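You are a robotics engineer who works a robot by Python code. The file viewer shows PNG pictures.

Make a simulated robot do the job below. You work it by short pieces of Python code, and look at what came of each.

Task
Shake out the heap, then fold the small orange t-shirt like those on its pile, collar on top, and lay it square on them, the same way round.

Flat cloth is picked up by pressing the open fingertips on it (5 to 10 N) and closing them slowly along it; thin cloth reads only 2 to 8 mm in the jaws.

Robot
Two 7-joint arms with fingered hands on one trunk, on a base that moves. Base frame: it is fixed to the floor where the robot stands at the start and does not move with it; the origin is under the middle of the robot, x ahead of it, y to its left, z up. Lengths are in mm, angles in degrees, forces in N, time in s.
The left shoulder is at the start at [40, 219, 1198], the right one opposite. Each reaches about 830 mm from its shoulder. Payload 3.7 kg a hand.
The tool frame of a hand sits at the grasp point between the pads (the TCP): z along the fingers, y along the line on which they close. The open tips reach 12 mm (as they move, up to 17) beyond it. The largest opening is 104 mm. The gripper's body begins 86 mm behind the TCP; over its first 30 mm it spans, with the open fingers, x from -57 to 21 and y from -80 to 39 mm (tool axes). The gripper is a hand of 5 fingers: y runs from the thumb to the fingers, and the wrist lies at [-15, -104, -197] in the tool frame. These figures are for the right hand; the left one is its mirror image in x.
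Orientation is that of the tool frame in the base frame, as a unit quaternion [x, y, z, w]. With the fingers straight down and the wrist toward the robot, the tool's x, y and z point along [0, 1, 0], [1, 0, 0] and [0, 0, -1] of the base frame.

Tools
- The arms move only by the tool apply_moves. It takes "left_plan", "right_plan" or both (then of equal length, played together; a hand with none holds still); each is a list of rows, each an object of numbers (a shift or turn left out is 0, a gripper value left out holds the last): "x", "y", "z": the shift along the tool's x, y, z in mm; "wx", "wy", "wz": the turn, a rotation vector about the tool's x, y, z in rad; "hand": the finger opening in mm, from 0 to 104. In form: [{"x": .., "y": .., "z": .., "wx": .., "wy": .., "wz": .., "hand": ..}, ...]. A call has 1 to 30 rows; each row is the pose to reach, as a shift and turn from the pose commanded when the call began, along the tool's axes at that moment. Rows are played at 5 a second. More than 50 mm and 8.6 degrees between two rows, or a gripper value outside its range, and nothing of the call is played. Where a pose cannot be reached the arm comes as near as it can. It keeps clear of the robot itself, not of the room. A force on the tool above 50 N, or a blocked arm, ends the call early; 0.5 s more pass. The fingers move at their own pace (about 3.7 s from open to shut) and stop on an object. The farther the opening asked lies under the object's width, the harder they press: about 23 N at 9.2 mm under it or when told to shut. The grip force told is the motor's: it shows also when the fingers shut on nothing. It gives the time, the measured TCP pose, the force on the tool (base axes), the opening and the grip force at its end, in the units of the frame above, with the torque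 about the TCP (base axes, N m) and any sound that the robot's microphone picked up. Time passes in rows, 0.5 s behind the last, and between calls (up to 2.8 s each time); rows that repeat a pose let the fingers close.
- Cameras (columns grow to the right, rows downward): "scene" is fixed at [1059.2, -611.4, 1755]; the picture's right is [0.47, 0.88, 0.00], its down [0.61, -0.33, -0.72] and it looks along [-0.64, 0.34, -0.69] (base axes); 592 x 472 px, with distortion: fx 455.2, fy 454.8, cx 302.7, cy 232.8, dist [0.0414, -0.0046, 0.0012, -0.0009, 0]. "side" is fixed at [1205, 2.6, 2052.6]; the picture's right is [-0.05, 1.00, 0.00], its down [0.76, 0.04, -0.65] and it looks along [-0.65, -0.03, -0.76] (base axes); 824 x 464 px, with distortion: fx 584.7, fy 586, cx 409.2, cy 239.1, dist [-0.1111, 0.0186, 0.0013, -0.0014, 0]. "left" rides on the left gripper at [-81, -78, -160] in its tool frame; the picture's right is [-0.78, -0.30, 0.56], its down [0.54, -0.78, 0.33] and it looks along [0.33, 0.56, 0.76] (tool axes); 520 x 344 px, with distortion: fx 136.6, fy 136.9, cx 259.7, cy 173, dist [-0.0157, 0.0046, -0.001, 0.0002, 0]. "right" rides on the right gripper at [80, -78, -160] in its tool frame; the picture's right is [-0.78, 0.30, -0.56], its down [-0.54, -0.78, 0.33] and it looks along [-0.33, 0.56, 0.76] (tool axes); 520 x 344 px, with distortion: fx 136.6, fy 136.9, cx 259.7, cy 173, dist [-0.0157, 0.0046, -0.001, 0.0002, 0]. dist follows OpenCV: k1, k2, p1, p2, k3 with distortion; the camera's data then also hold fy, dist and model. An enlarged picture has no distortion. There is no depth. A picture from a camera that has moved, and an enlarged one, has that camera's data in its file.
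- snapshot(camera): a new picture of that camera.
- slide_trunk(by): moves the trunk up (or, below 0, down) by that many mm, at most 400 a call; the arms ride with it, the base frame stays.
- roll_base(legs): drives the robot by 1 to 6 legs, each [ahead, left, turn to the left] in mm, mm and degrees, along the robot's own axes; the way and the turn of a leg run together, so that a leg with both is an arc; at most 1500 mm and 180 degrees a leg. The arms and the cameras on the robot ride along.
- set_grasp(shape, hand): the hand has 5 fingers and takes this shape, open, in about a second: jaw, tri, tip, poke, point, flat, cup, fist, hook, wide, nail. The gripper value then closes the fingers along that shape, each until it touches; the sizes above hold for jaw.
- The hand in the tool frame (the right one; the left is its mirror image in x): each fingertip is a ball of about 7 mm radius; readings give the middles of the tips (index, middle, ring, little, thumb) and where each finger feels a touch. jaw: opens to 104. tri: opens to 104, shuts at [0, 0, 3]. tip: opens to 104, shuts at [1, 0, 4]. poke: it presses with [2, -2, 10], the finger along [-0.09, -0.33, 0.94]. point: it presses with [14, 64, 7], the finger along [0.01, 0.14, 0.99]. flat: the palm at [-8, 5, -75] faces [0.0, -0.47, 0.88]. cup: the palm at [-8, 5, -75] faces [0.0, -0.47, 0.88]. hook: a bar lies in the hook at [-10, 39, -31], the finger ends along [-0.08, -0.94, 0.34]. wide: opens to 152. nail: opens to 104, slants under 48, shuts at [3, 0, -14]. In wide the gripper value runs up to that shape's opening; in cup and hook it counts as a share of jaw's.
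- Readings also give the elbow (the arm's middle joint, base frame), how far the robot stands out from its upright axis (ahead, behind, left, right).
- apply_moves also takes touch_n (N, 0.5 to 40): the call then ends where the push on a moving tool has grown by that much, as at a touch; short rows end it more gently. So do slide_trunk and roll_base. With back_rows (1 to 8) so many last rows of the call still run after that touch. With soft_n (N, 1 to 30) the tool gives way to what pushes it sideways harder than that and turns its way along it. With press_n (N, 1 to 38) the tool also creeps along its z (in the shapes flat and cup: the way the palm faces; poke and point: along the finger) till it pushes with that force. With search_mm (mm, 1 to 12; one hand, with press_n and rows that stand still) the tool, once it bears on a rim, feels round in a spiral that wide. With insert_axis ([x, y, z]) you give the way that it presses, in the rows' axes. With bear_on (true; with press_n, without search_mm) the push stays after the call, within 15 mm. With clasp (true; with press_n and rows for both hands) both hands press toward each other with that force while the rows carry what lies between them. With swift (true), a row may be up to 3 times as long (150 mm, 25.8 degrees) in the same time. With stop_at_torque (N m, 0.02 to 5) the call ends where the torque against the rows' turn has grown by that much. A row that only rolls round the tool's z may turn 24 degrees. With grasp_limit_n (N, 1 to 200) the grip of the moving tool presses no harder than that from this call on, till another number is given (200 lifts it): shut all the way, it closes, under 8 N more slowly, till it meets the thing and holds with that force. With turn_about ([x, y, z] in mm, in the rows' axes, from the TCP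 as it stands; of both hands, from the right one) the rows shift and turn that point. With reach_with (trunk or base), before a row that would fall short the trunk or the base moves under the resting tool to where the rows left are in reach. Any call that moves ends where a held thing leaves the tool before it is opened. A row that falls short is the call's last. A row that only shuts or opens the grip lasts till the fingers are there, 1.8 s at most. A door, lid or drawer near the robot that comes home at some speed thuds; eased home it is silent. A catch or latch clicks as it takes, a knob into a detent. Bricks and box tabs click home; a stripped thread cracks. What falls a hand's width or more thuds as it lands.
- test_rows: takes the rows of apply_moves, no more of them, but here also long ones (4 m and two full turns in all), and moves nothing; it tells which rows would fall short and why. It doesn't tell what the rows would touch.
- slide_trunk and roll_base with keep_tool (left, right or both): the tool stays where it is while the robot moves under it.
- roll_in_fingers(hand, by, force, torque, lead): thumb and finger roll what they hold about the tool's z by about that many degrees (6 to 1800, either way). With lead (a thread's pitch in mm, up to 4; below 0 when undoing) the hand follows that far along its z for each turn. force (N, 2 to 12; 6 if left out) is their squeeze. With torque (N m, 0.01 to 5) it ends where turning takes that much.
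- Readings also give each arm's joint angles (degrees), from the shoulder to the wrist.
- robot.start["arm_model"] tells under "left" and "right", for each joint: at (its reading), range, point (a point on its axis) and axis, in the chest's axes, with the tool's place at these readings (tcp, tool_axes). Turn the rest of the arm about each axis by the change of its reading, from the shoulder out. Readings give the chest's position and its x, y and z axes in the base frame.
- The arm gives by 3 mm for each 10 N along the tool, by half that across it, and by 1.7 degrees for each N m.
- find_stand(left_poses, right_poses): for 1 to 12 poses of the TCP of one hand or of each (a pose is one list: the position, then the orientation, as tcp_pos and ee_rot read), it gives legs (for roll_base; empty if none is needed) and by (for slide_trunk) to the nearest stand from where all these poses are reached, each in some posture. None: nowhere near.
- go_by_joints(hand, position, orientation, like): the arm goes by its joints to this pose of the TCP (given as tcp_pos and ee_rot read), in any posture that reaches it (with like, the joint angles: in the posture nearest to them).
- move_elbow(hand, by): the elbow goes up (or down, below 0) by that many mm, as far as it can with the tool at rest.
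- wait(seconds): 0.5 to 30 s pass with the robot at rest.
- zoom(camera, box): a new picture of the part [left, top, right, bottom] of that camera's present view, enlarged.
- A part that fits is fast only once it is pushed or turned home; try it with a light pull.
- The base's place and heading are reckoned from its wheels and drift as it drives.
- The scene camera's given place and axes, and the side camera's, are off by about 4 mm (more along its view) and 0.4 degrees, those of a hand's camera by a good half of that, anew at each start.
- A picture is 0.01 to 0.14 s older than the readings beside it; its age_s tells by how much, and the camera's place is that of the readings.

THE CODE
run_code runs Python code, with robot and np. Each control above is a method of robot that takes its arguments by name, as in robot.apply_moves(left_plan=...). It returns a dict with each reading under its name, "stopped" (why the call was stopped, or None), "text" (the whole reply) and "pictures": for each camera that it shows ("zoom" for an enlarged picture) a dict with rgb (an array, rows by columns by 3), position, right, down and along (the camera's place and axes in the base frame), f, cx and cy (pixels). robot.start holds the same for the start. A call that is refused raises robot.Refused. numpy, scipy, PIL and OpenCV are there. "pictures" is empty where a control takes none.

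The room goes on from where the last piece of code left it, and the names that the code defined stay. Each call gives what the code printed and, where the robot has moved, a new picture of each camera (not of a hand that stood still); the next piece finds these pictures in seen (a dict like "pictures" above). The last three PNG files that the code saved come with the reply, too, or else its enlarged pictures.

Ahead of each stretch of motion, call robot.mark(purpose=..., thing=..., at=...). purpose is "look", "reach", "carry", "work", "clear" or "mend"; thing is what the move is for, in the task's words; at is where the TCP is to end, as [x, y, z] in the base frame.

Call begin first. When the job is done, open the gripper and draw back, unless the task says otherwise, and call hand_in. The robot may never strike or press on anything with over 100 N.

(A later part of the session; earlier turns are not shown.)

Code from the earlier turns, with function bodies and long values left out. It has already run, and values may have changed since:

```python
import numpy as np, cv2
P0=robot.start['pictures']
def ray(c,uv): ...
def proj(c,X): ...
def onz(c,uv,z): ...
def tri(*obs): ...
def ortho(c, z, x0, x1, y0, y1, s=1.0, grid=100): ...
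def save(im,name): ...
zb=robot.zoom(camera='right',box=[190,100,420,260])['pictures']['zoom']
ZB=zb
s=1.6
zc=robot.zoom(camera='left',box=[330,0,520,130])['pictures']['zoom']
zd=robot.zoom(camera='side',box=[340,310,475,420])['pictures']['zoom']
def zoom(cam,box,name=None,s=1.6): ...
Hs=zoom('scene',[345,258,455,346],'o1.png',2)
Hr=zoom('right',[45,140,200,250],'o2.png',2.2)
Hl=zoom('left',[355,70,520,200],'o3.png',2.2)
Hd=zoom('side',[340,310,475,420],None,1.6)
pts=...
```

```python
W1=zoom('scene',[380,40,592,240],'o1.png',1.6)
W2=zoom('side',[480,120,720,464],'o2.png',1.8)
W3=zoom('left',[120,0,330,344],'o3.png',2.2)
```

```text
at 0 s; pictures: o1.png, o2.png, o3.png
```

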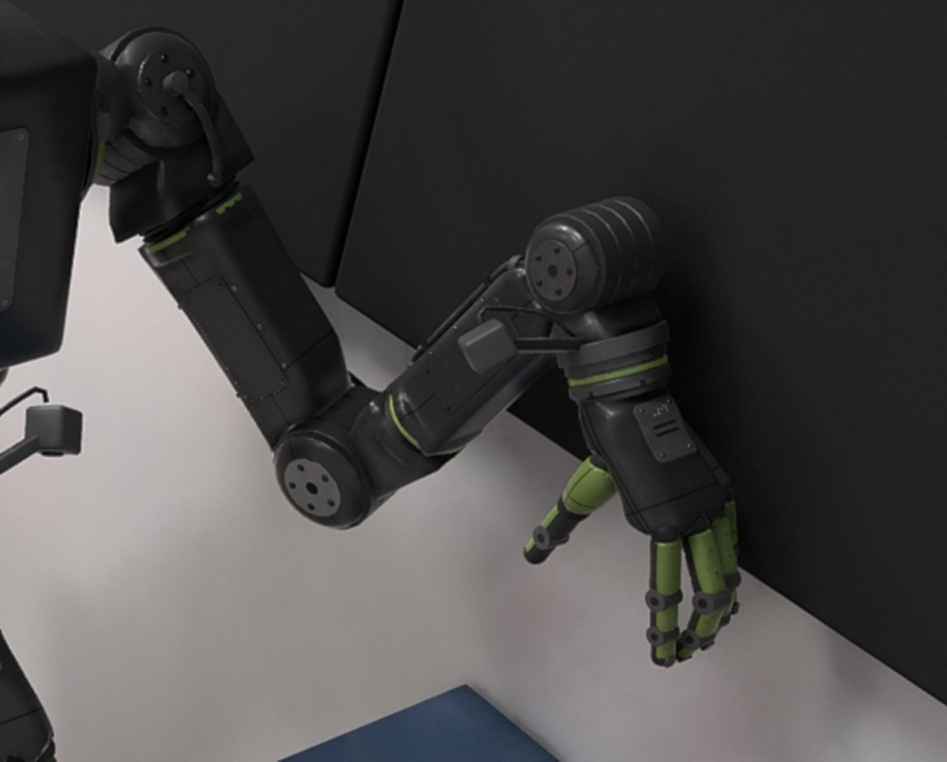

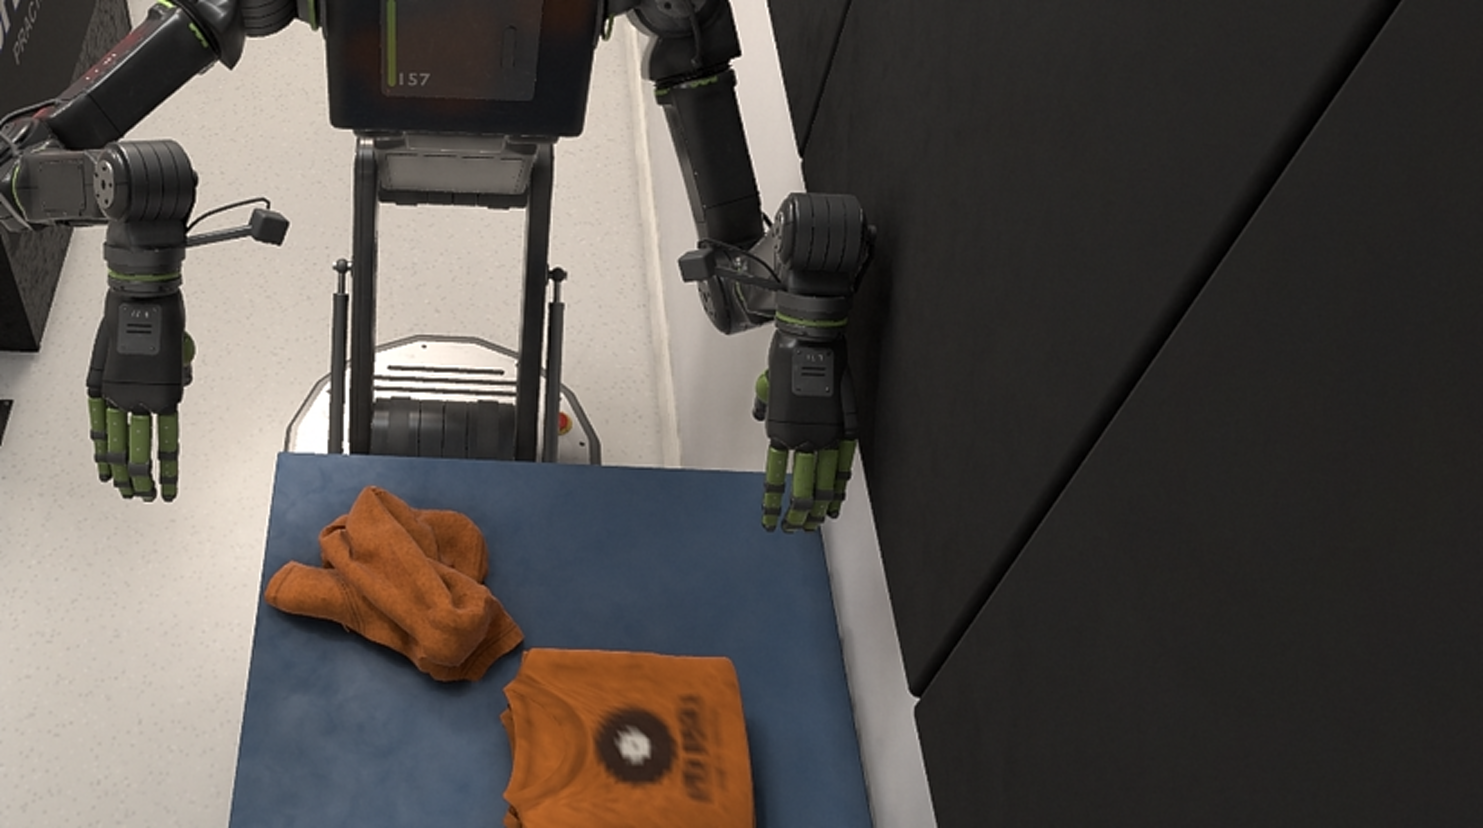

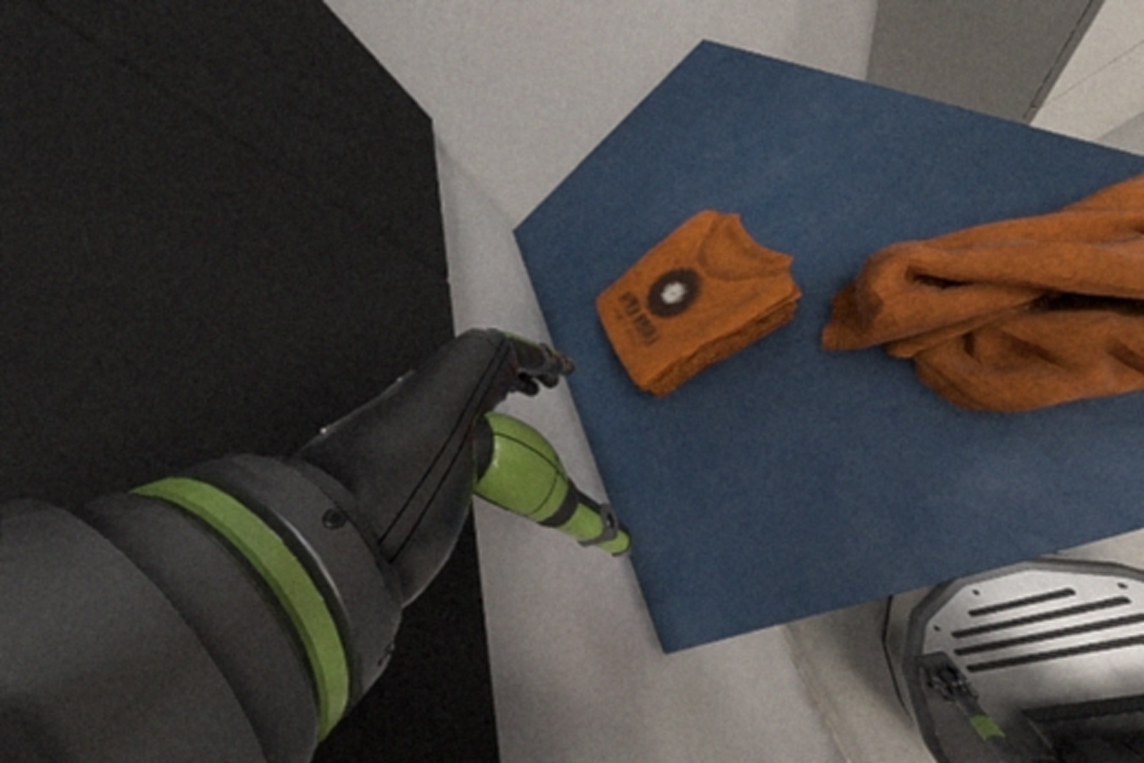

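```python
from scipy.spatial.transform import Rotation as Rot, Slerp, RotationSpline
from scipy.interpolate import CubicSpline, PchipInterpolator
from scipy.optimize import least_squares
AM=robot.start['arm_model']
DOWN=Rot.from_matrix(np.array([[0,1,0],[1,0,0],[0,0,-1.]]).T)
def ori(yaw=0,pitch=0,roll=0,spin=0):
    # pitch>0: fingers swing forward; roll>0: fingers swing to the left; yaw about z; spin about tool z
    return Rot.from_euler('z',yaw,degrees=True)*Rot.from_euler('y',-pitch,degrees=True)*Rot.from_euler('x',roll,degrees=True)*DOWN*Rot.from_euler('z',spin,degrees=True)
def rodr(a,t):
    K=np.array([[0,-a[2],a[1]],[a[2],0,-a[0]],[-a[1],a[0],0]]);return np.eye(3)+np.sin(t)*K+(1-np.cos(t))*K@K
def fk(h,q):
    m=AM[h];R=np.eye(3);t=np.zeros(3);pts=[]
    for i in range(7):
        a=np.array(m['axis'][i]);a=a/np.linalg.norm(a);p=np.array(m['point'][i])
        pts.append(R@p+t)
        Ri=rodr(a,np.radians(q[i]-m['at'][i]))
        t=R@(p-Ri@p)+t;R=R@Ri
    return R@np.array(m['tcp'])+t, R@np.array(m['tool_axes']).T, np.array(pts)
def chest(x,y,hd,z): return np.array([x,y,z]),rodr(np.array([0,0,1.]),np.radians(hd))
def ik(h,p,R,ch,q0,w=0.02):
    cp,cR=ch;pl=cR.T@(np.array(p)-cp);Rl=cR.T@R.as_matrix();rg=np.array(AM[h]['range'])
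    q0=np.clip(q0,rg[:,0]+1.1,rg[:,1]-1.1)
    def f(q):
        a,b,_=fk(h,q);return np.r_[a-pl,Rot.from_matrix(b@Rl.T).as_rotvec()*300,w*(q-q0)]
    s=least_squares(f,q0,bounds=(rg[:,0]+1,rg[:,1]-1),max_nfev=60)
    e=f(s.x);_,_,pts=fk(h,s.x)
    return s.x,np.linalg.norm(e[:6]),(pts@cR.T+cp)
LAST=robot.start;CMD={}
def sync(r,hands=('left','right')):
    for h in hands: CMD[h]=(np.array(r[h+'_tcp_pos'],float),Rot.from_quat(r[h+'_ee_rot']))
sync(LAST)
def show(r):
    print('t',r['time'],'stopped',r['stopped'],'base',r.get('robot x, y, heading'),'chest z',r['chest position'][2],'out',r.get('stands out'))
    for h in ('left','right'):
        print(' ',h,r[h+'_tcp_pos'],'F',r[h+'_force'],'w',r[h+'_grip_width'],'g',r[h+'_gripper_force'],'q',r[h+'_joint angles'],'elb',r[h+'_elbow'])
    extra=[l for l in r['text'].split('\n') if not l.split(':')[0].startswith(('left_','right_','time','trunk','robot x','stands','chest','at '))]
    extra+=[l for l in r['text'].split('\n') if 'touch' in l.split(':')[0] and l not in extra]
    if extra: print('  ',extra)
def rows_of(h,poses):
    p0,R0=CMD[h];out=[]
    for p,R,g in poses:
        d=R0.inv().apply(np.array(p)-p0);w=(R0.inv()*R).as_rotvec()
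        row=dict(x=float(d[0]),y=float(d[1]),z=float(d[2]),wx=float(w[0]),wy=float(w[1]),wz=float(w[2]))
        if g is not None: row['hand']=float(g)
        out.append(row)
    return out
def path(h,way,n,ease=True,ts=None,start=None):
    # way: list of (p,R,g); smooth path from the commanded pose through them, n rows
    p0,R0=start if start else CMD[h]
    P=[p0]+[np.array(w[0],float) for w in way];Rs=[R0]
    for w in way: Rs.append(w[1] if w[1] is not None else Rs[-1])
    if ts is None:
        d=[max(np.linalg.norm(P[i+1]-P[i]),np.degrees((Rs[i].inv()*Rs[i+1]).magnitude())*5.8,1e-3) for i in range(len(way))]
        ts=np.r_[0,np.cumsum(d)]/sum(d)
    else: ts=np.r_[0,ts]
    f=PchipInterpolator(ts,np.array(P),axis=0) if len(P)>2 else (lambda t:P[0]+(P[1]-P[0])*t)
    sl=Slerp(ts,Rot.concatenate(Rs));u=np.arange(1,n+1)/n
    if ease: u=0.45*u+0.55*(3*u**2-2*u**3)
    out=[]
    for t in np.clip(u,0,1):
        k=min(np.searchsorted(ts,t-1e-9)-1,len(way)-1);k=max(k,0)
        out.append((np.array(f(t)),sl(t),way[k][2]))
    return out
def steps(h,poses):
    p,R=CMD[h];a=b=0
    for q,S,_ in poses:
        a=max(a,np.linalg.norm(q-p));b=max(b,np.degrees((R.inv()*S).magnitude()));p,R=q,S
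    return round(a,1),round(b,1)
def play(L=None,R=None,quiet=False,**kw):
    global LAST
    a={}
    if L: a['left_plan']=rows_of('left',L)
    if R: a['right_plan']=rows_of('right',R)
    r=robot.apply_moves(**a,**kw);LAST=r
    for h,pl in (('left',L),('right',R)):
        if not pl: continue
        err=np.linalg.norm(np.array(r[h+'_tcp_pos'])-pl[-1][0])
        if r['stopped'] or 'press_n' in kw or err>6:
            sync(r,(h,))
            if err>6: print('  ',h,'off plan by',round(err,1))
        else: CMD[h]=(np.array(pl[-1][0],float),pl[-1][1])
    if not quiet: show(r)
    return r
def test(L=None,R=None):
    a={}
    if L: a['left_plan']=rows_of('left',L);print('steps L',steps('left',L))
    if R: a['right_plan']=rows_of('right',R);print('steps R',steps('right',R))
    print(robot.test_rows(**a)['text'])
def sim(h,poses,ch,q):
    q=np.array(q,float)
    for i,(p,R,_) in enumerate(poses):
        q,e,pts=ik(h,p,R,ch,q)
        if i%3==2 or i==len(poses)-1 or e>3: print(i,np.round(p),'err',round(e,1),q.round(),'elb',pts[3].round())
    return q
ch=chest(60,-110,0,1198)
q=np.array(AM['left']['at'])
for p,R in [((568,-60,950),ori(-10)),((568,-75,776),ori(-10)),((560,-75,1000),ori(-15,15)),((560,-75,1250),ori(-30,55)),((560,-75,1330),ori(-30,70))]:
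    q,e,pts=ik('left',p,R,ch,q);print(p,round(e,1),q.round(),pts[3].round())
q=np.array(AM['right']['at'])
for p,R in [((560,-250,1050),ori(20,30)),((560,-100,1020),ori(45,70)),((560,-100,1020),ori(80,80)),((560,-200,1230),ori(0,60)),((780,-140,1190),ori(0,60)),((380,-140,770),ori(0,20))]:
    q,e,pts=ik('right',p,R,ch,q);print(p,round(e,1),q.round(),pts[3].round())
save(np.hstack([ortho(c,785,400,660,-200,120,2.2,50) for c in (Hd,Hr)]),'o1.png')
```

```text
(568, -60, 950) 0.0 [  33.   -3.  -23.  106.    1. -102.   15.] [286.  83. 945.]
(568, -75, 776) 0.0 [ 19.  -1. -28.  90.  -4. -72.  20.] [218.  96. 905.]
(560, -75, 1000) 0.0 [ 30.  -1. -26. 118.   1. -95.  14.] [273.  93. 935.]
(560, -75, 1250) 0.0 [ 46.  -0. -13. 130.  20. -80.   7.] [338. 103. 992.]
(560, -75, 1330) 0.0 [ 50.  -3. -12. 128.  18. -69.   6.] [ 351.   88. 1010.]
(560, -250, 1050) 0.0 [  43.   50.  -41.  131. -153.   64. -135.] [ 254. -563. 1053.]
(560, -100, 1020) 0.0 [  18.   27.  -39.  109. -163.   -2. -164.] [ 202. -460.  929.]
(560, -100, 1020) 0.0 [  51.   33.  -73.   76. -163.  -55. -132.] [ 314. -486. 1028.]
(560, -200, 1230) 0.1 [ 137.   26. -128.  136. -163.   91.  -54.] [ 305. -456. 1403.]
(780, -140, 1190) 0.0 [ 123.   -0. -146.   80. -163.   60.  -40.] [ 371. -316. 1359.]
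(380, -140, 770) 6.9 [  76.   -6. -146.  118. -163.  104.  -27.] [ 398. -285. 1109.]
at 0 s; pictures: o1.png
```

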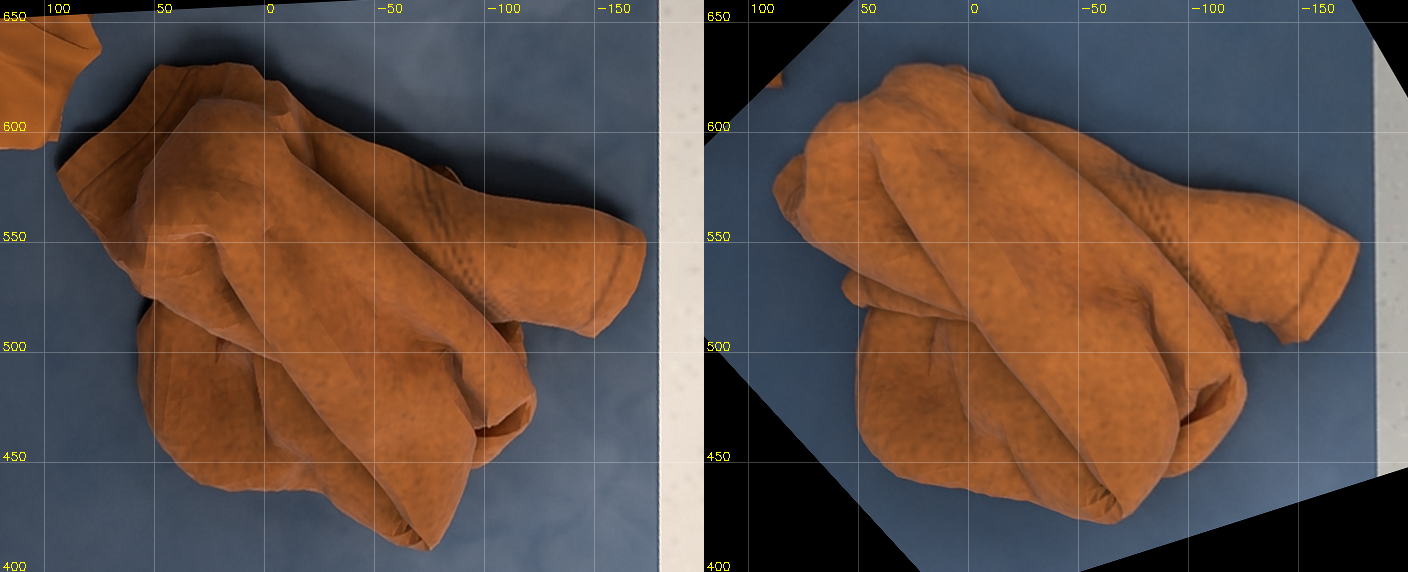

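```python
robot.mark(purpose='reach',thing='small orange t-shirt (shoulder in the heap)',at=[569,-88,781])
r=robot.roll_base(legs=[[45,-110,0]]);LAST=r;sync(r);show(r)
L=path('left',[((569,-40,930),ori(0),42),((569,-88,850),ori(0),42)],14)
test(L=L)
r=play(L=L)
print(r['left_fingertips'])
a=zoom('side',[330,290,480,420],'o1.png',1.4);b=zoom('scene',[335,230,465,346],'o2.png',1.6)
```

```text
t 1.8 stopped None base [49.1, -111.2, -0.1] chest z 1197.7 out [630.0, 320.0, 370.0, 500.0]
  left [555.1, 178.8, 1026.5] F [-0.3, -0.1, 0.0] w 103.7 g 0.0 q [39.2, 16.8, 4.6, 112.4, 18.6, -114.6, 2.2] elb [292.1, 201.1, 975.9]
  right [599.2, -342.3, 1095.1] F [0.2, 0.0, 0.1] w 103.7 g 0.0 q [70.3, 41.7, -43.2, 101.6, -128.0, 98.0, -140.4] elb [322.1, -530.9, 1129.2]
steps L (np.float64(29.7), np.float64(0.1))
every row is in reach
left fingertips at the last pose, as now bent (base frame): [[626.0, -93.0, 848.0], [627.0, -76.0, 847.0], [628.0, -59.0, 851.0], [625.0, -44.0, 870.0], [509.0, -87.0, 849.0]]
t 5.6 stopped None base [49.1, -111.1, -0.1] chest z 1197.9 out [630.0, 320.0, 340.0, 500.0]
  left [567.9, -87.2, 851.2] F [-0.2, -0.1, 0.1] w 42.6 g 0.0 q [38.8, 10.9, -50.3, 95.0, 8.5, -87.6, 50.4] elb [292.0, 153.0, 962.1]
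  right [598.9, -342.2, 1095.2] F [0.0, 0.0, 0.1] w 103.7 g 0.1 q [70.3, 41.7, -43.2, 101.5, -128.1, 98.0, -140.4] elb [322.1, -530.9, 1129.2]
   ["left joints allow a turn about the tool's z of: [140.0, -60.0]"]
[[-6.2, 27.7, 4.4], [10.7, 29.4, 4.6], [27.1, 29.6, 0.2], [41.6, 31.2, -11.6], [-0.2, -28.5, 4.0]]
at 6 s; pictures: scene, right, left, side, o1.png, o2.png
```

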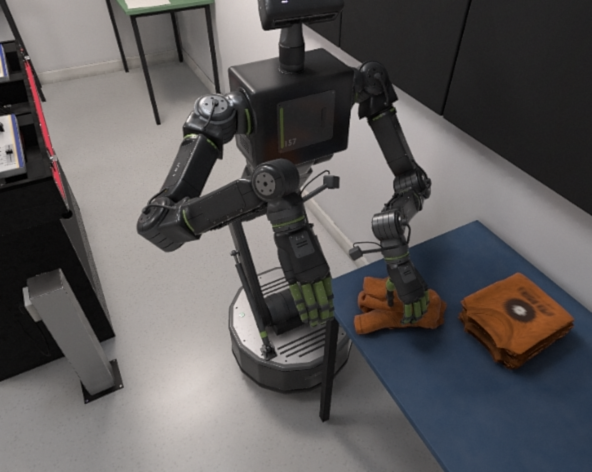

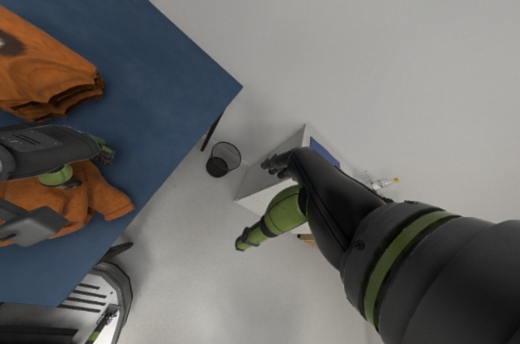

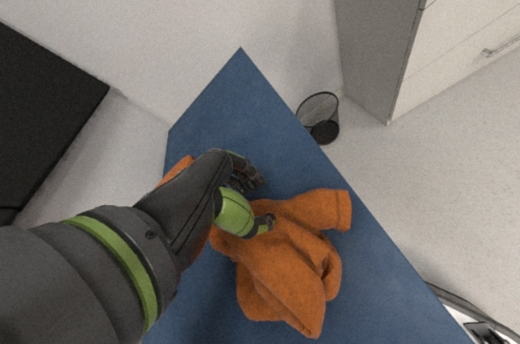

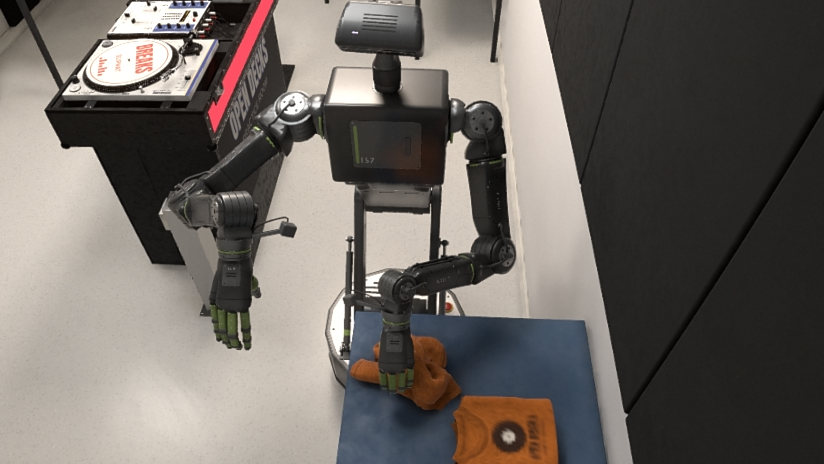

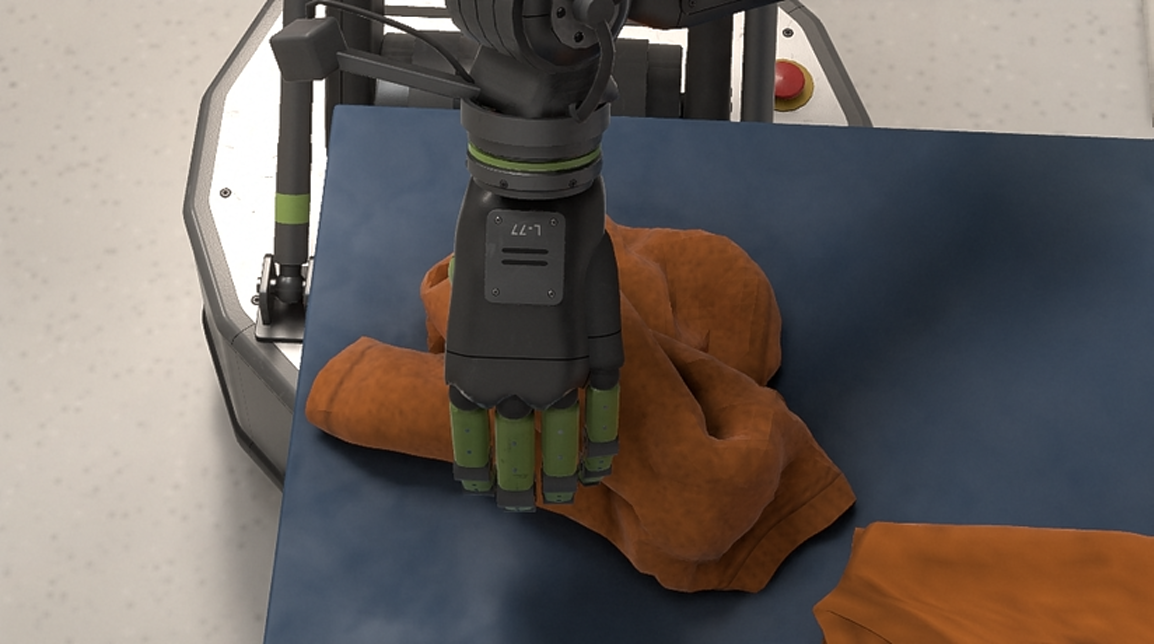

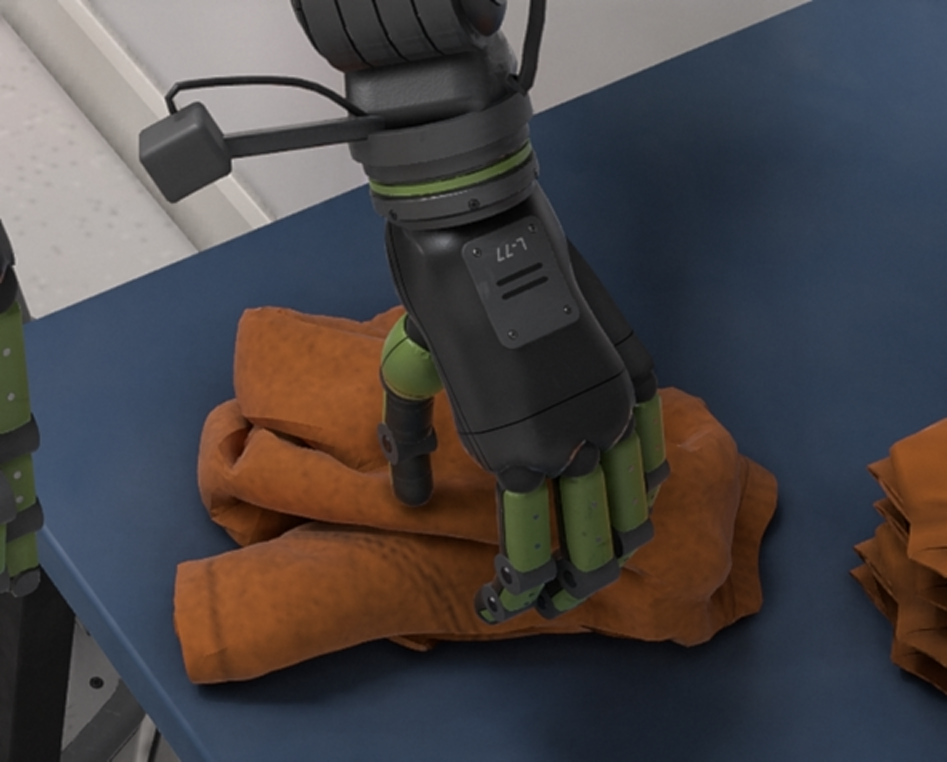

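```python
def tips(h,r=None):
    r=r or LAST
    return np.array(r[h+'_tcp_pos'])+Rot.from_quat(r[h+'_ee_rot']).apply(np.array(r[h+'_fingertips']))
def draw(c,pts,col=(255,0,0),im=None,rad=4):
    im=c['rgb'].copy() if im is None else im
    for u in proj(c,np.array(pts).reshape(-1,3)):
        cv2.circle(im,(int(round(u[0])),int(round(u[1]))),rad,col,1,cv2.LINE_AA)
    return im
c=zoom('left',[200,130,360,250],None,2)
T=tips('left');print(T.round())
for i,cam in enumerate((b,c)):
    im=draw(cam,T);im=draw(cam,T-[0,0,70],(0,255,255),im);im=draw(cam,T-[0,0,45],(255,255,0),im);save(im,f'o{i+1}.png')
print(onz(seen['left'],(240,47),752),onz(seen['left'],(169,131),752))
```

```text
[[596. -94. 847.]
 [597. -77. 846.]
 [598. -60. 851.]
 [599. -46. 862.]
 [539. -87. 847.]]
[1397.47558261 -202.56847721  752.        ] [1366.54627487  438.23162574  752.        ]
at 6 s; pictures: o1.png, o2.png
```

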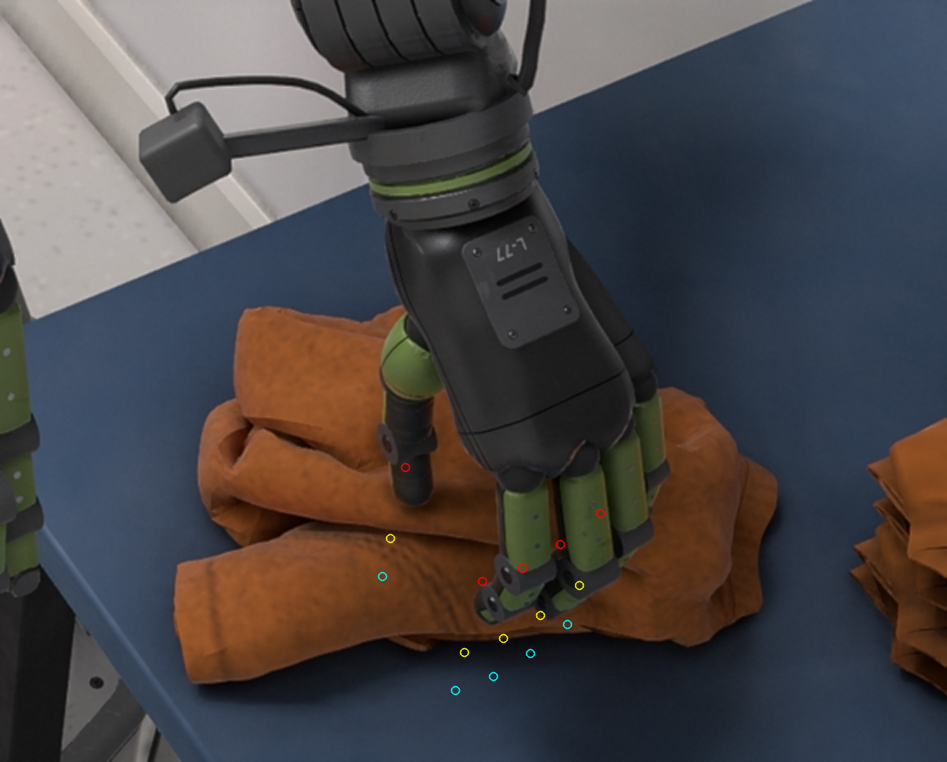

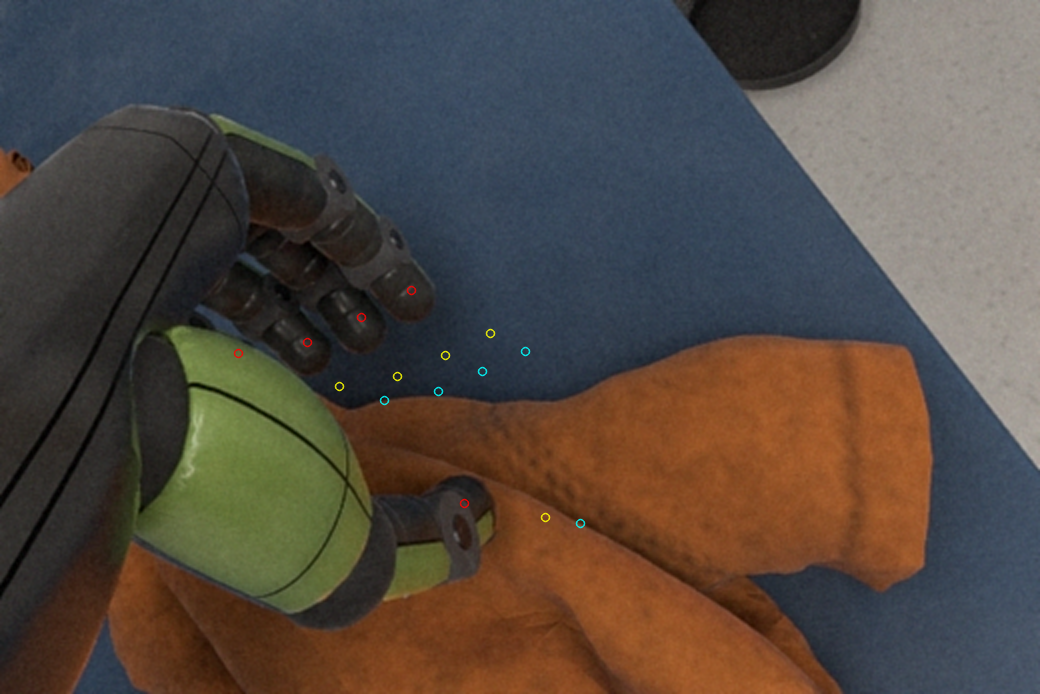

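```python
L=path('left',[((575,-92,815),ori(0),42),((574,-92,784),ori(0),42)],7)
r=play(L=L,touch_n=4)
p,Rr=CMD['left']
r=play(L=[(p,Rr,g) for g in (34,26,18,10,0,0)])
print(r['text'])
b=zoom('scene',[345,258,455,346],'o1.png',1.6);c=zoom('left',[200,130,360,250],'o2.png',2)
```

```text
left off plan by 23.0
t 8.4 stopped stopped in row 6 (left hand): the force on the tool changed by as much as was asked; the commanded pose now lies on the row's line, as far along as the tool got base [49.1, -111.1, -0.1] chest z 1197.9 out [630.0, 320.0, 330.0, 500.0]
  left [574.9, -91.8, 807.0] F [-0.4, 0.1, 2.6] w 41.6 g 0.1 q [36.6, 9.5, -51.8, 88.0, 5.6, -80.3, 51.0] elb [283.0, 144.9, 953.0]
  right [599.0, -342.1, 1095.1] F [0.1, -0.2, 0.0] w 103.7 g 0.2 q [70.3, 41.6, -43.3, 101.5, -128.1, 98.0, -140.5] elb [322.1, -530.9, 1129.2]
   ["left joints allow a turn about the tool's z of: [130.0, -70.0]", "stopped in row 6 (left hand): the force on the tool changed by as much as was asked; the commanded pose now lies on the row's line, as far along as the tool got"]
t 10.4 stopped None base [49.1, -111.1, -0.1] chest z 1197.9 out [630.0, 320.0, 330.0, 500.0]
  left [574.1, -91.3, 806.6] F [0.0, 0.1, 0.4] w 6.1 g 23.0 q [36.4, 9.7, -51.8, 88.3, 5.5, -80.4, 51.1] elb [282.1, 145.9, 952.1]
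  right [598.9, -342.2, 1095.2] F [0.0, -0.3, 0.0] w 103.7 g 0.0 q [70.3, 41.7, -43.3, 101.5, -128.1, 98.0, -140.4] elb [322.1, -530.9, 1129.2]
   ["left joints allow a turn about the tool's z of: [130.0, -70.0]"]
time: 10.4
left_tcp_pos: [574.1, -91.3, 806.6]
left_ee_rot: [0.708, 0.706, 0.0, -0.002]
left_force: [0.0, 0.1, 0.4]
left_mean force: [-0.28, 0.04, 0.76]
left_wrist_torque: [0.0, -0.03, 0.0]
left_grip_width: 6.1
left_gripper_force: 23.0
left_shape: jaw
left_fingertips: [[-6.6, 9.3, 2.8], [10.3, 6.3, 1.6], [26.6, 6.4, 0.4], [42.4, 8.9, -12.2], [0.1, 4.8, -2.5]]
left_joint angles: [36.4, 9.7, -51.8, 88.3, 5.5, -80.4, 51.1]
left_elbow: [282.1, 145.9, 952.1]
right_tcp_pos: [598.9, -342.2, 1095.2]
right_ee_rot: [0.705, 0.709, 0.001, 0.002]
right_force: [0.0, -0.3, 0.0]
right_mean force: [0.01, -0.15, 0.02]
right_wrist_torque: [0.04, -0.01, 0.02]
right_grip_width: 103.7
right_gripper_force: 0.0
right_shape: jaw
right_fingertips: [[5.8, 57.5, 2.4], [-11.0, 60.1, 3.4], [-27.5, 59.1, -0.4], [-42.6, 57.8, -19.5], [0.3, -59.6, 1.5]]
right_joint angles: [70.3, 41.7, -43.3, 101.5, -128.1, 98.0, -140.4]
right_elbow: [322.1, -530.9, 1129.2]
left joints allow a turn about the tool's z of: [130.0, -70.0]
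trunk travel left (down, up): [-435.0, 36.0]
robot x, y, heading: [49.1, -111.1, -0.1]
stands out: [630.0, 320.0, 330.0, 500.0]
chest position: [48.6, -112.7, 1197.9]
chest axes: [[1.0, 0.0006, -0.0027], [-0.0006, 1.0, 0.0011], [0.0027, -0.0011, 1.0]]
at 11 s; pictures: scene, left, side, o1.png, o2.png
```

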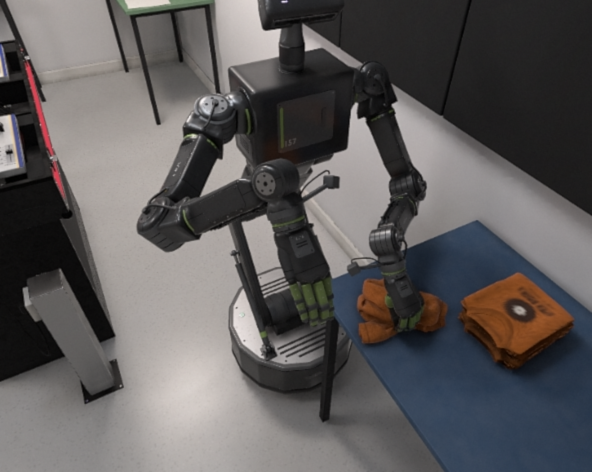

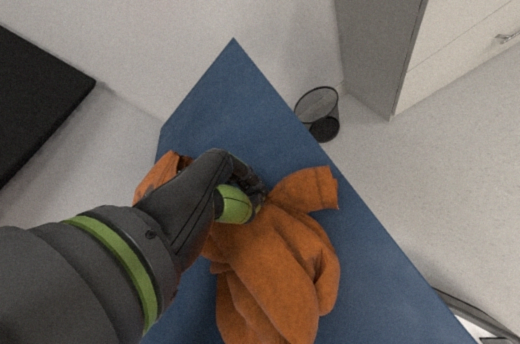

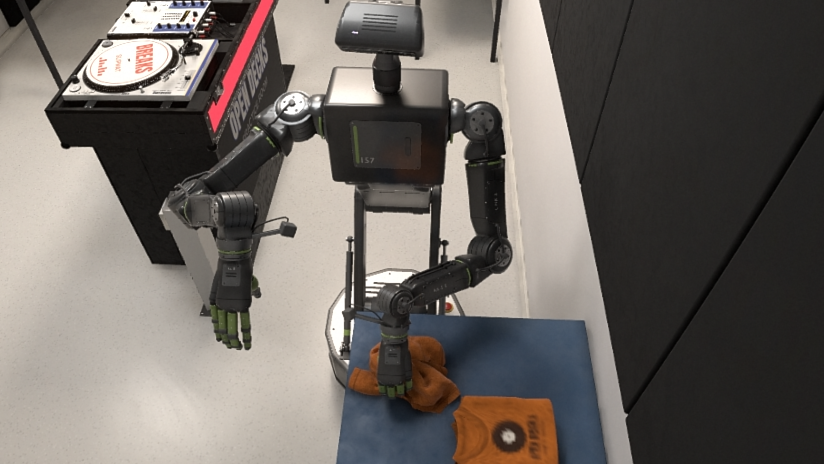

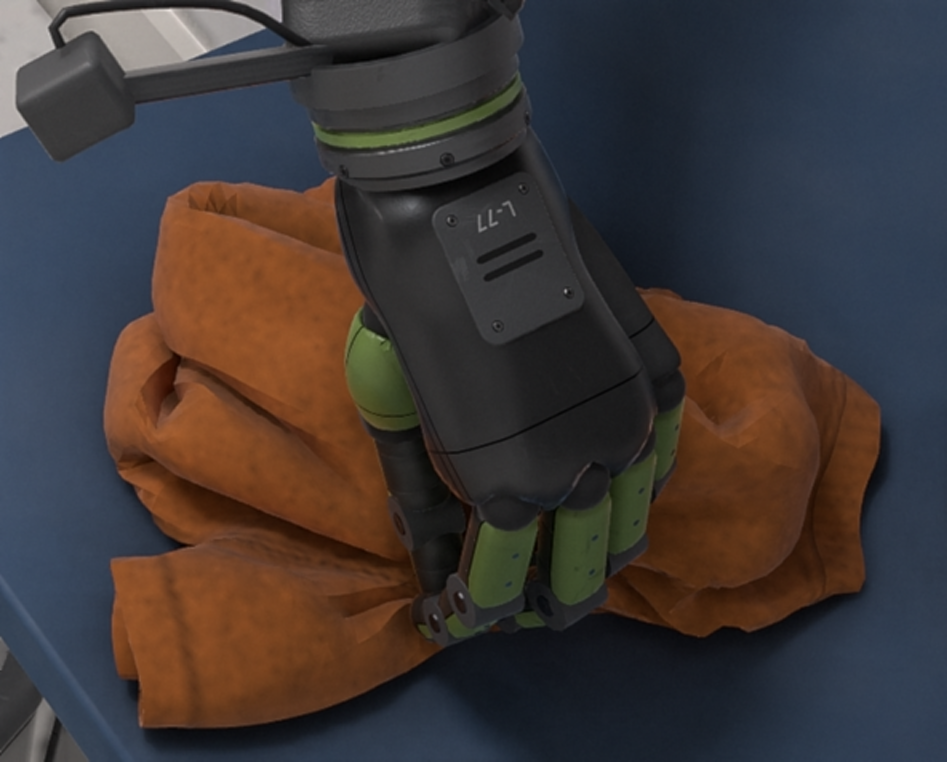

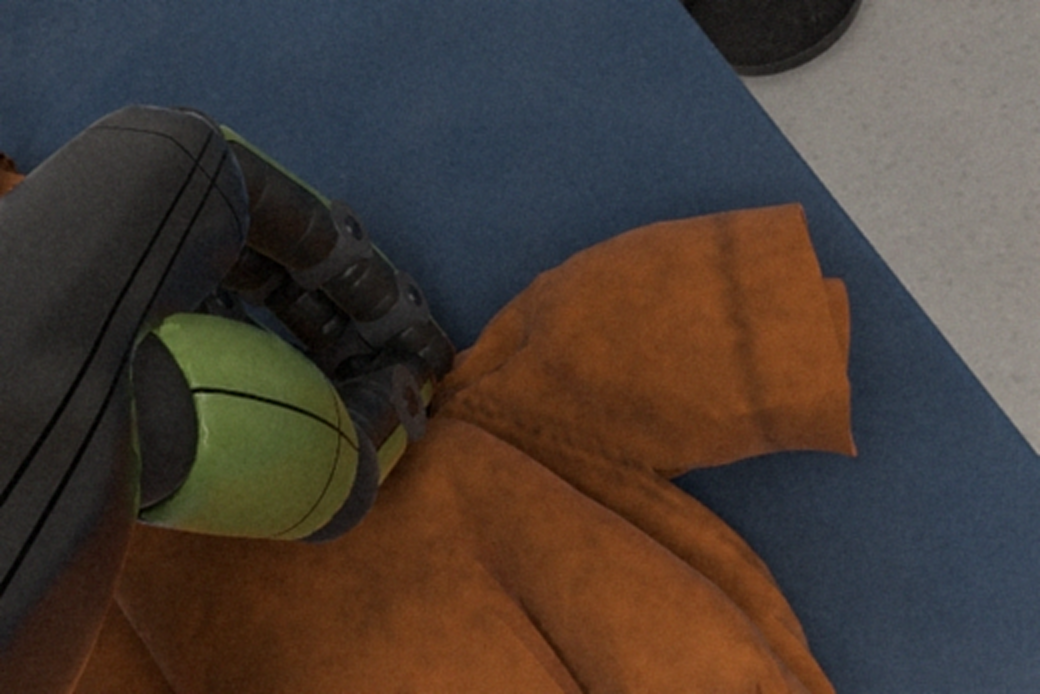

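```python
robot.mark(purpose='work',thing='shake out the heap: lift the t-shirt by a shoulder',at=[560,-60,1050])
L=path('left',[((572,-88,880),ori(0,0),0),((555,-60,1050),ori(-5,15),0)],12)
r=play(L=L)
b=zoom('scene',[320,170,500,360],'o1.png',1.6);a=zoom('side',[320,240,520,420],'o2.png',1.5);c=zoom('right',[0,90,200,290],'o3.png',2)
```

```text
left off plan by 206.9
t 11.7 stopped stopped in row 3 (left hand): the held thing left the tool; the commanded pose is now the measured one base [49.0, -111.1, -0.1] chest z 1197.9 out [630.0, 320.0, 330.0, 500.0]
  left [572.5, -89.6, 846.0] F [0.2, -0.1, 0.2] w 0.0 g 0.0 q [38.6, 9.7, -50.0, 93.2, 7.4, -86.7, 49.7] elb [291.9, 147.1, 960.0]
  right [598.8, -342.2, 1095.3] F [0.0, -0.1, 0.0] w 103.7 g 0.0 q [70.3, 41.7, -43.3, 101.5, -128.1, 98.0, -140.4] elb [322.1, -530.9, 1129.2]
   ["left joints allow a turn about the tool's z of: [130.0, -70.0]", 'stopped in row 3 (left hand): the held thing left the tool; the commanded pose is now the measured one']
at 13 s; pictures: scene, left, side, o1.png, o2.png, o3.png
```

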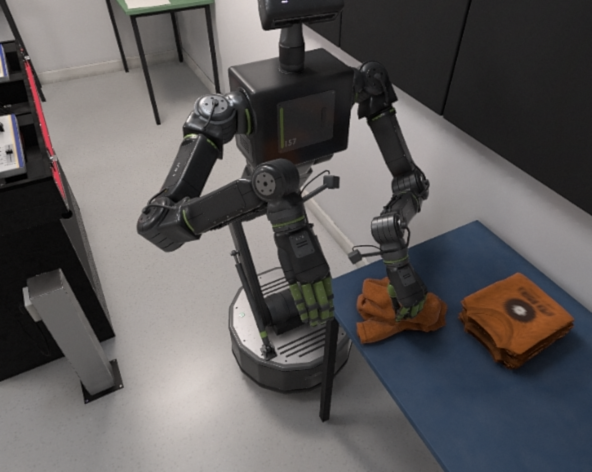

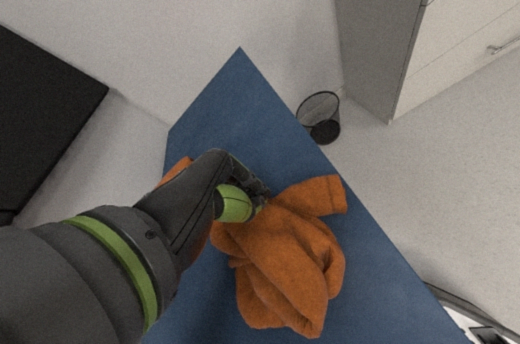

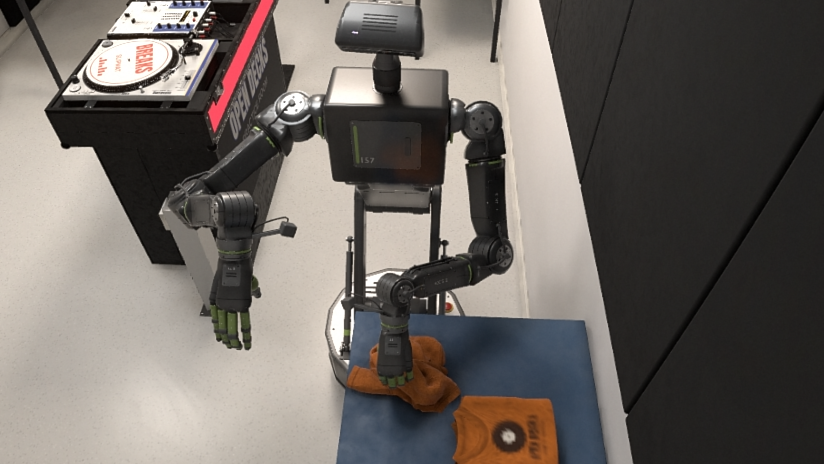

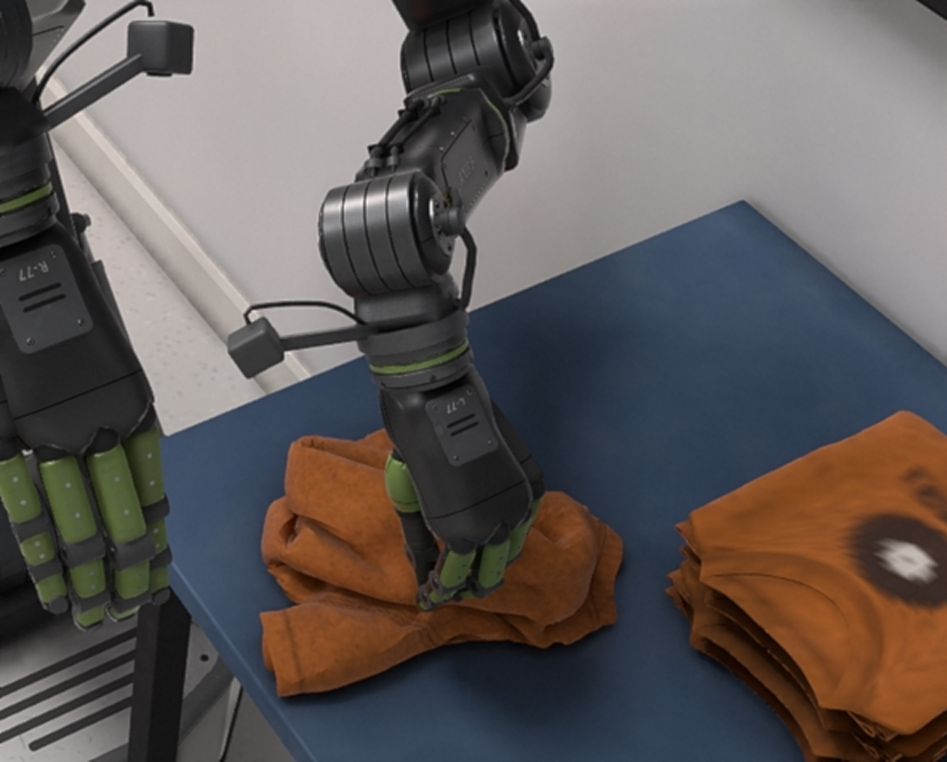

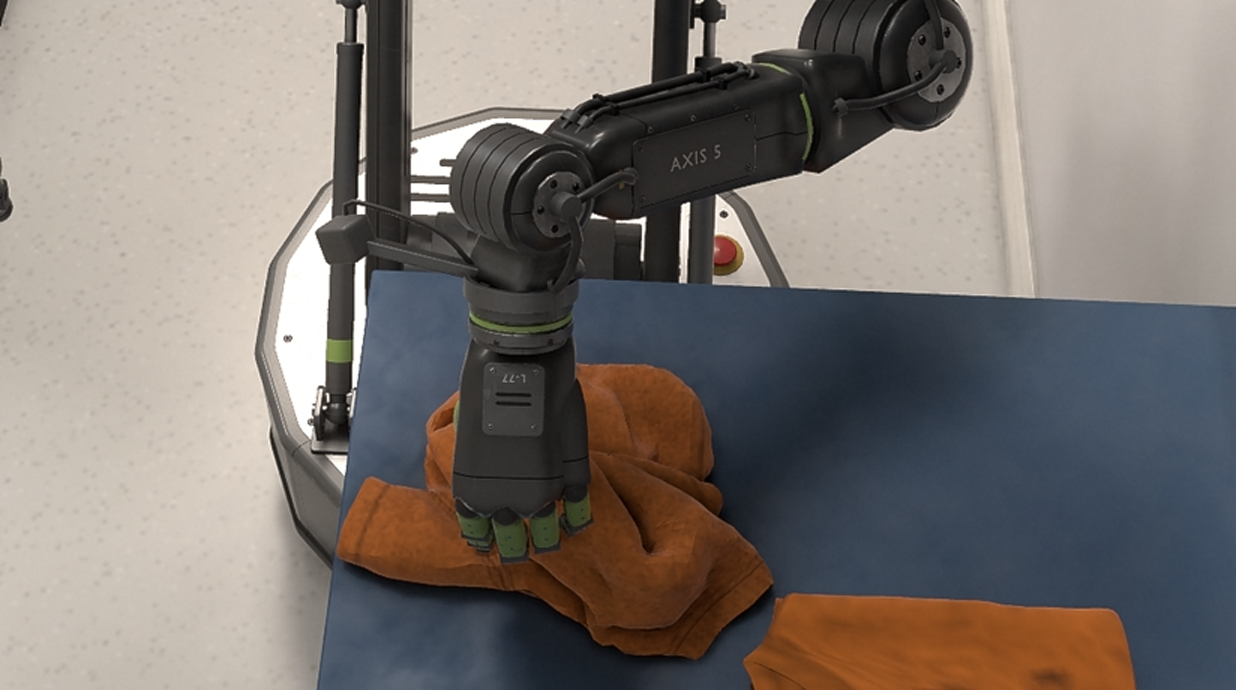

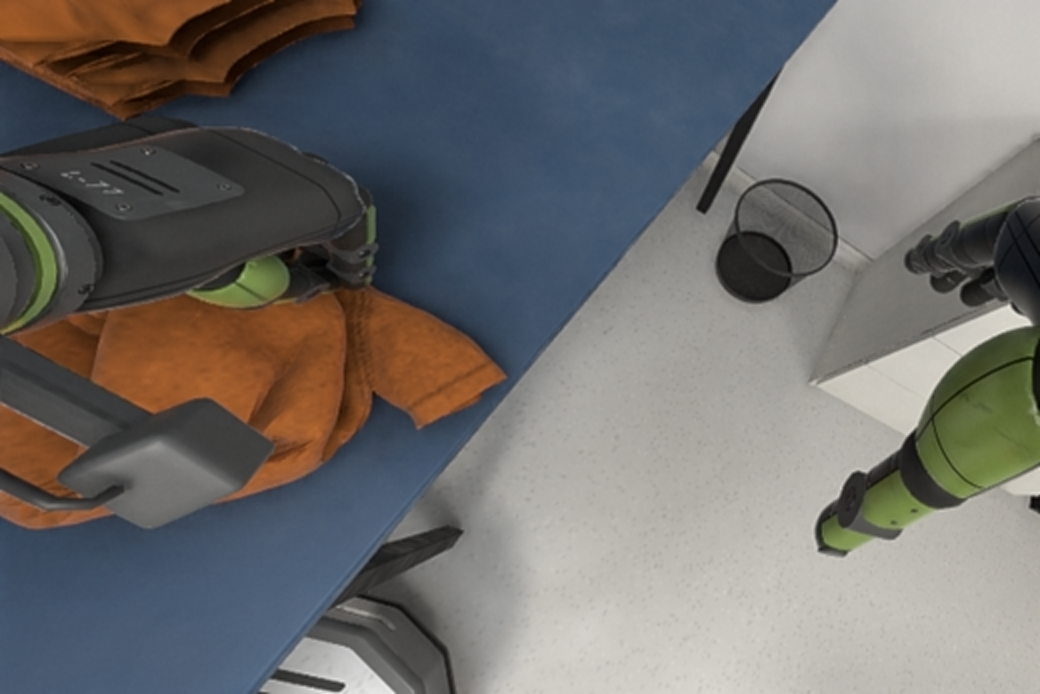

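```python
a=zoom('side',[335,330,440,415],None,1.4);b=zoom('scene',[345,258,455,346],'o2.png',2);c=zoom('left',[220,140,370,260],'o3.png',2.2);d=zoom('right',[40,130,160,250],None,2)
save(np.hstack([ortho(cc,775,460,640,-200,-20,2.6,25) for cc in (a,b,c)]),'o1.png')
```

```text
at 13 s; pictures: o2.png, o3.png, o1.png
```

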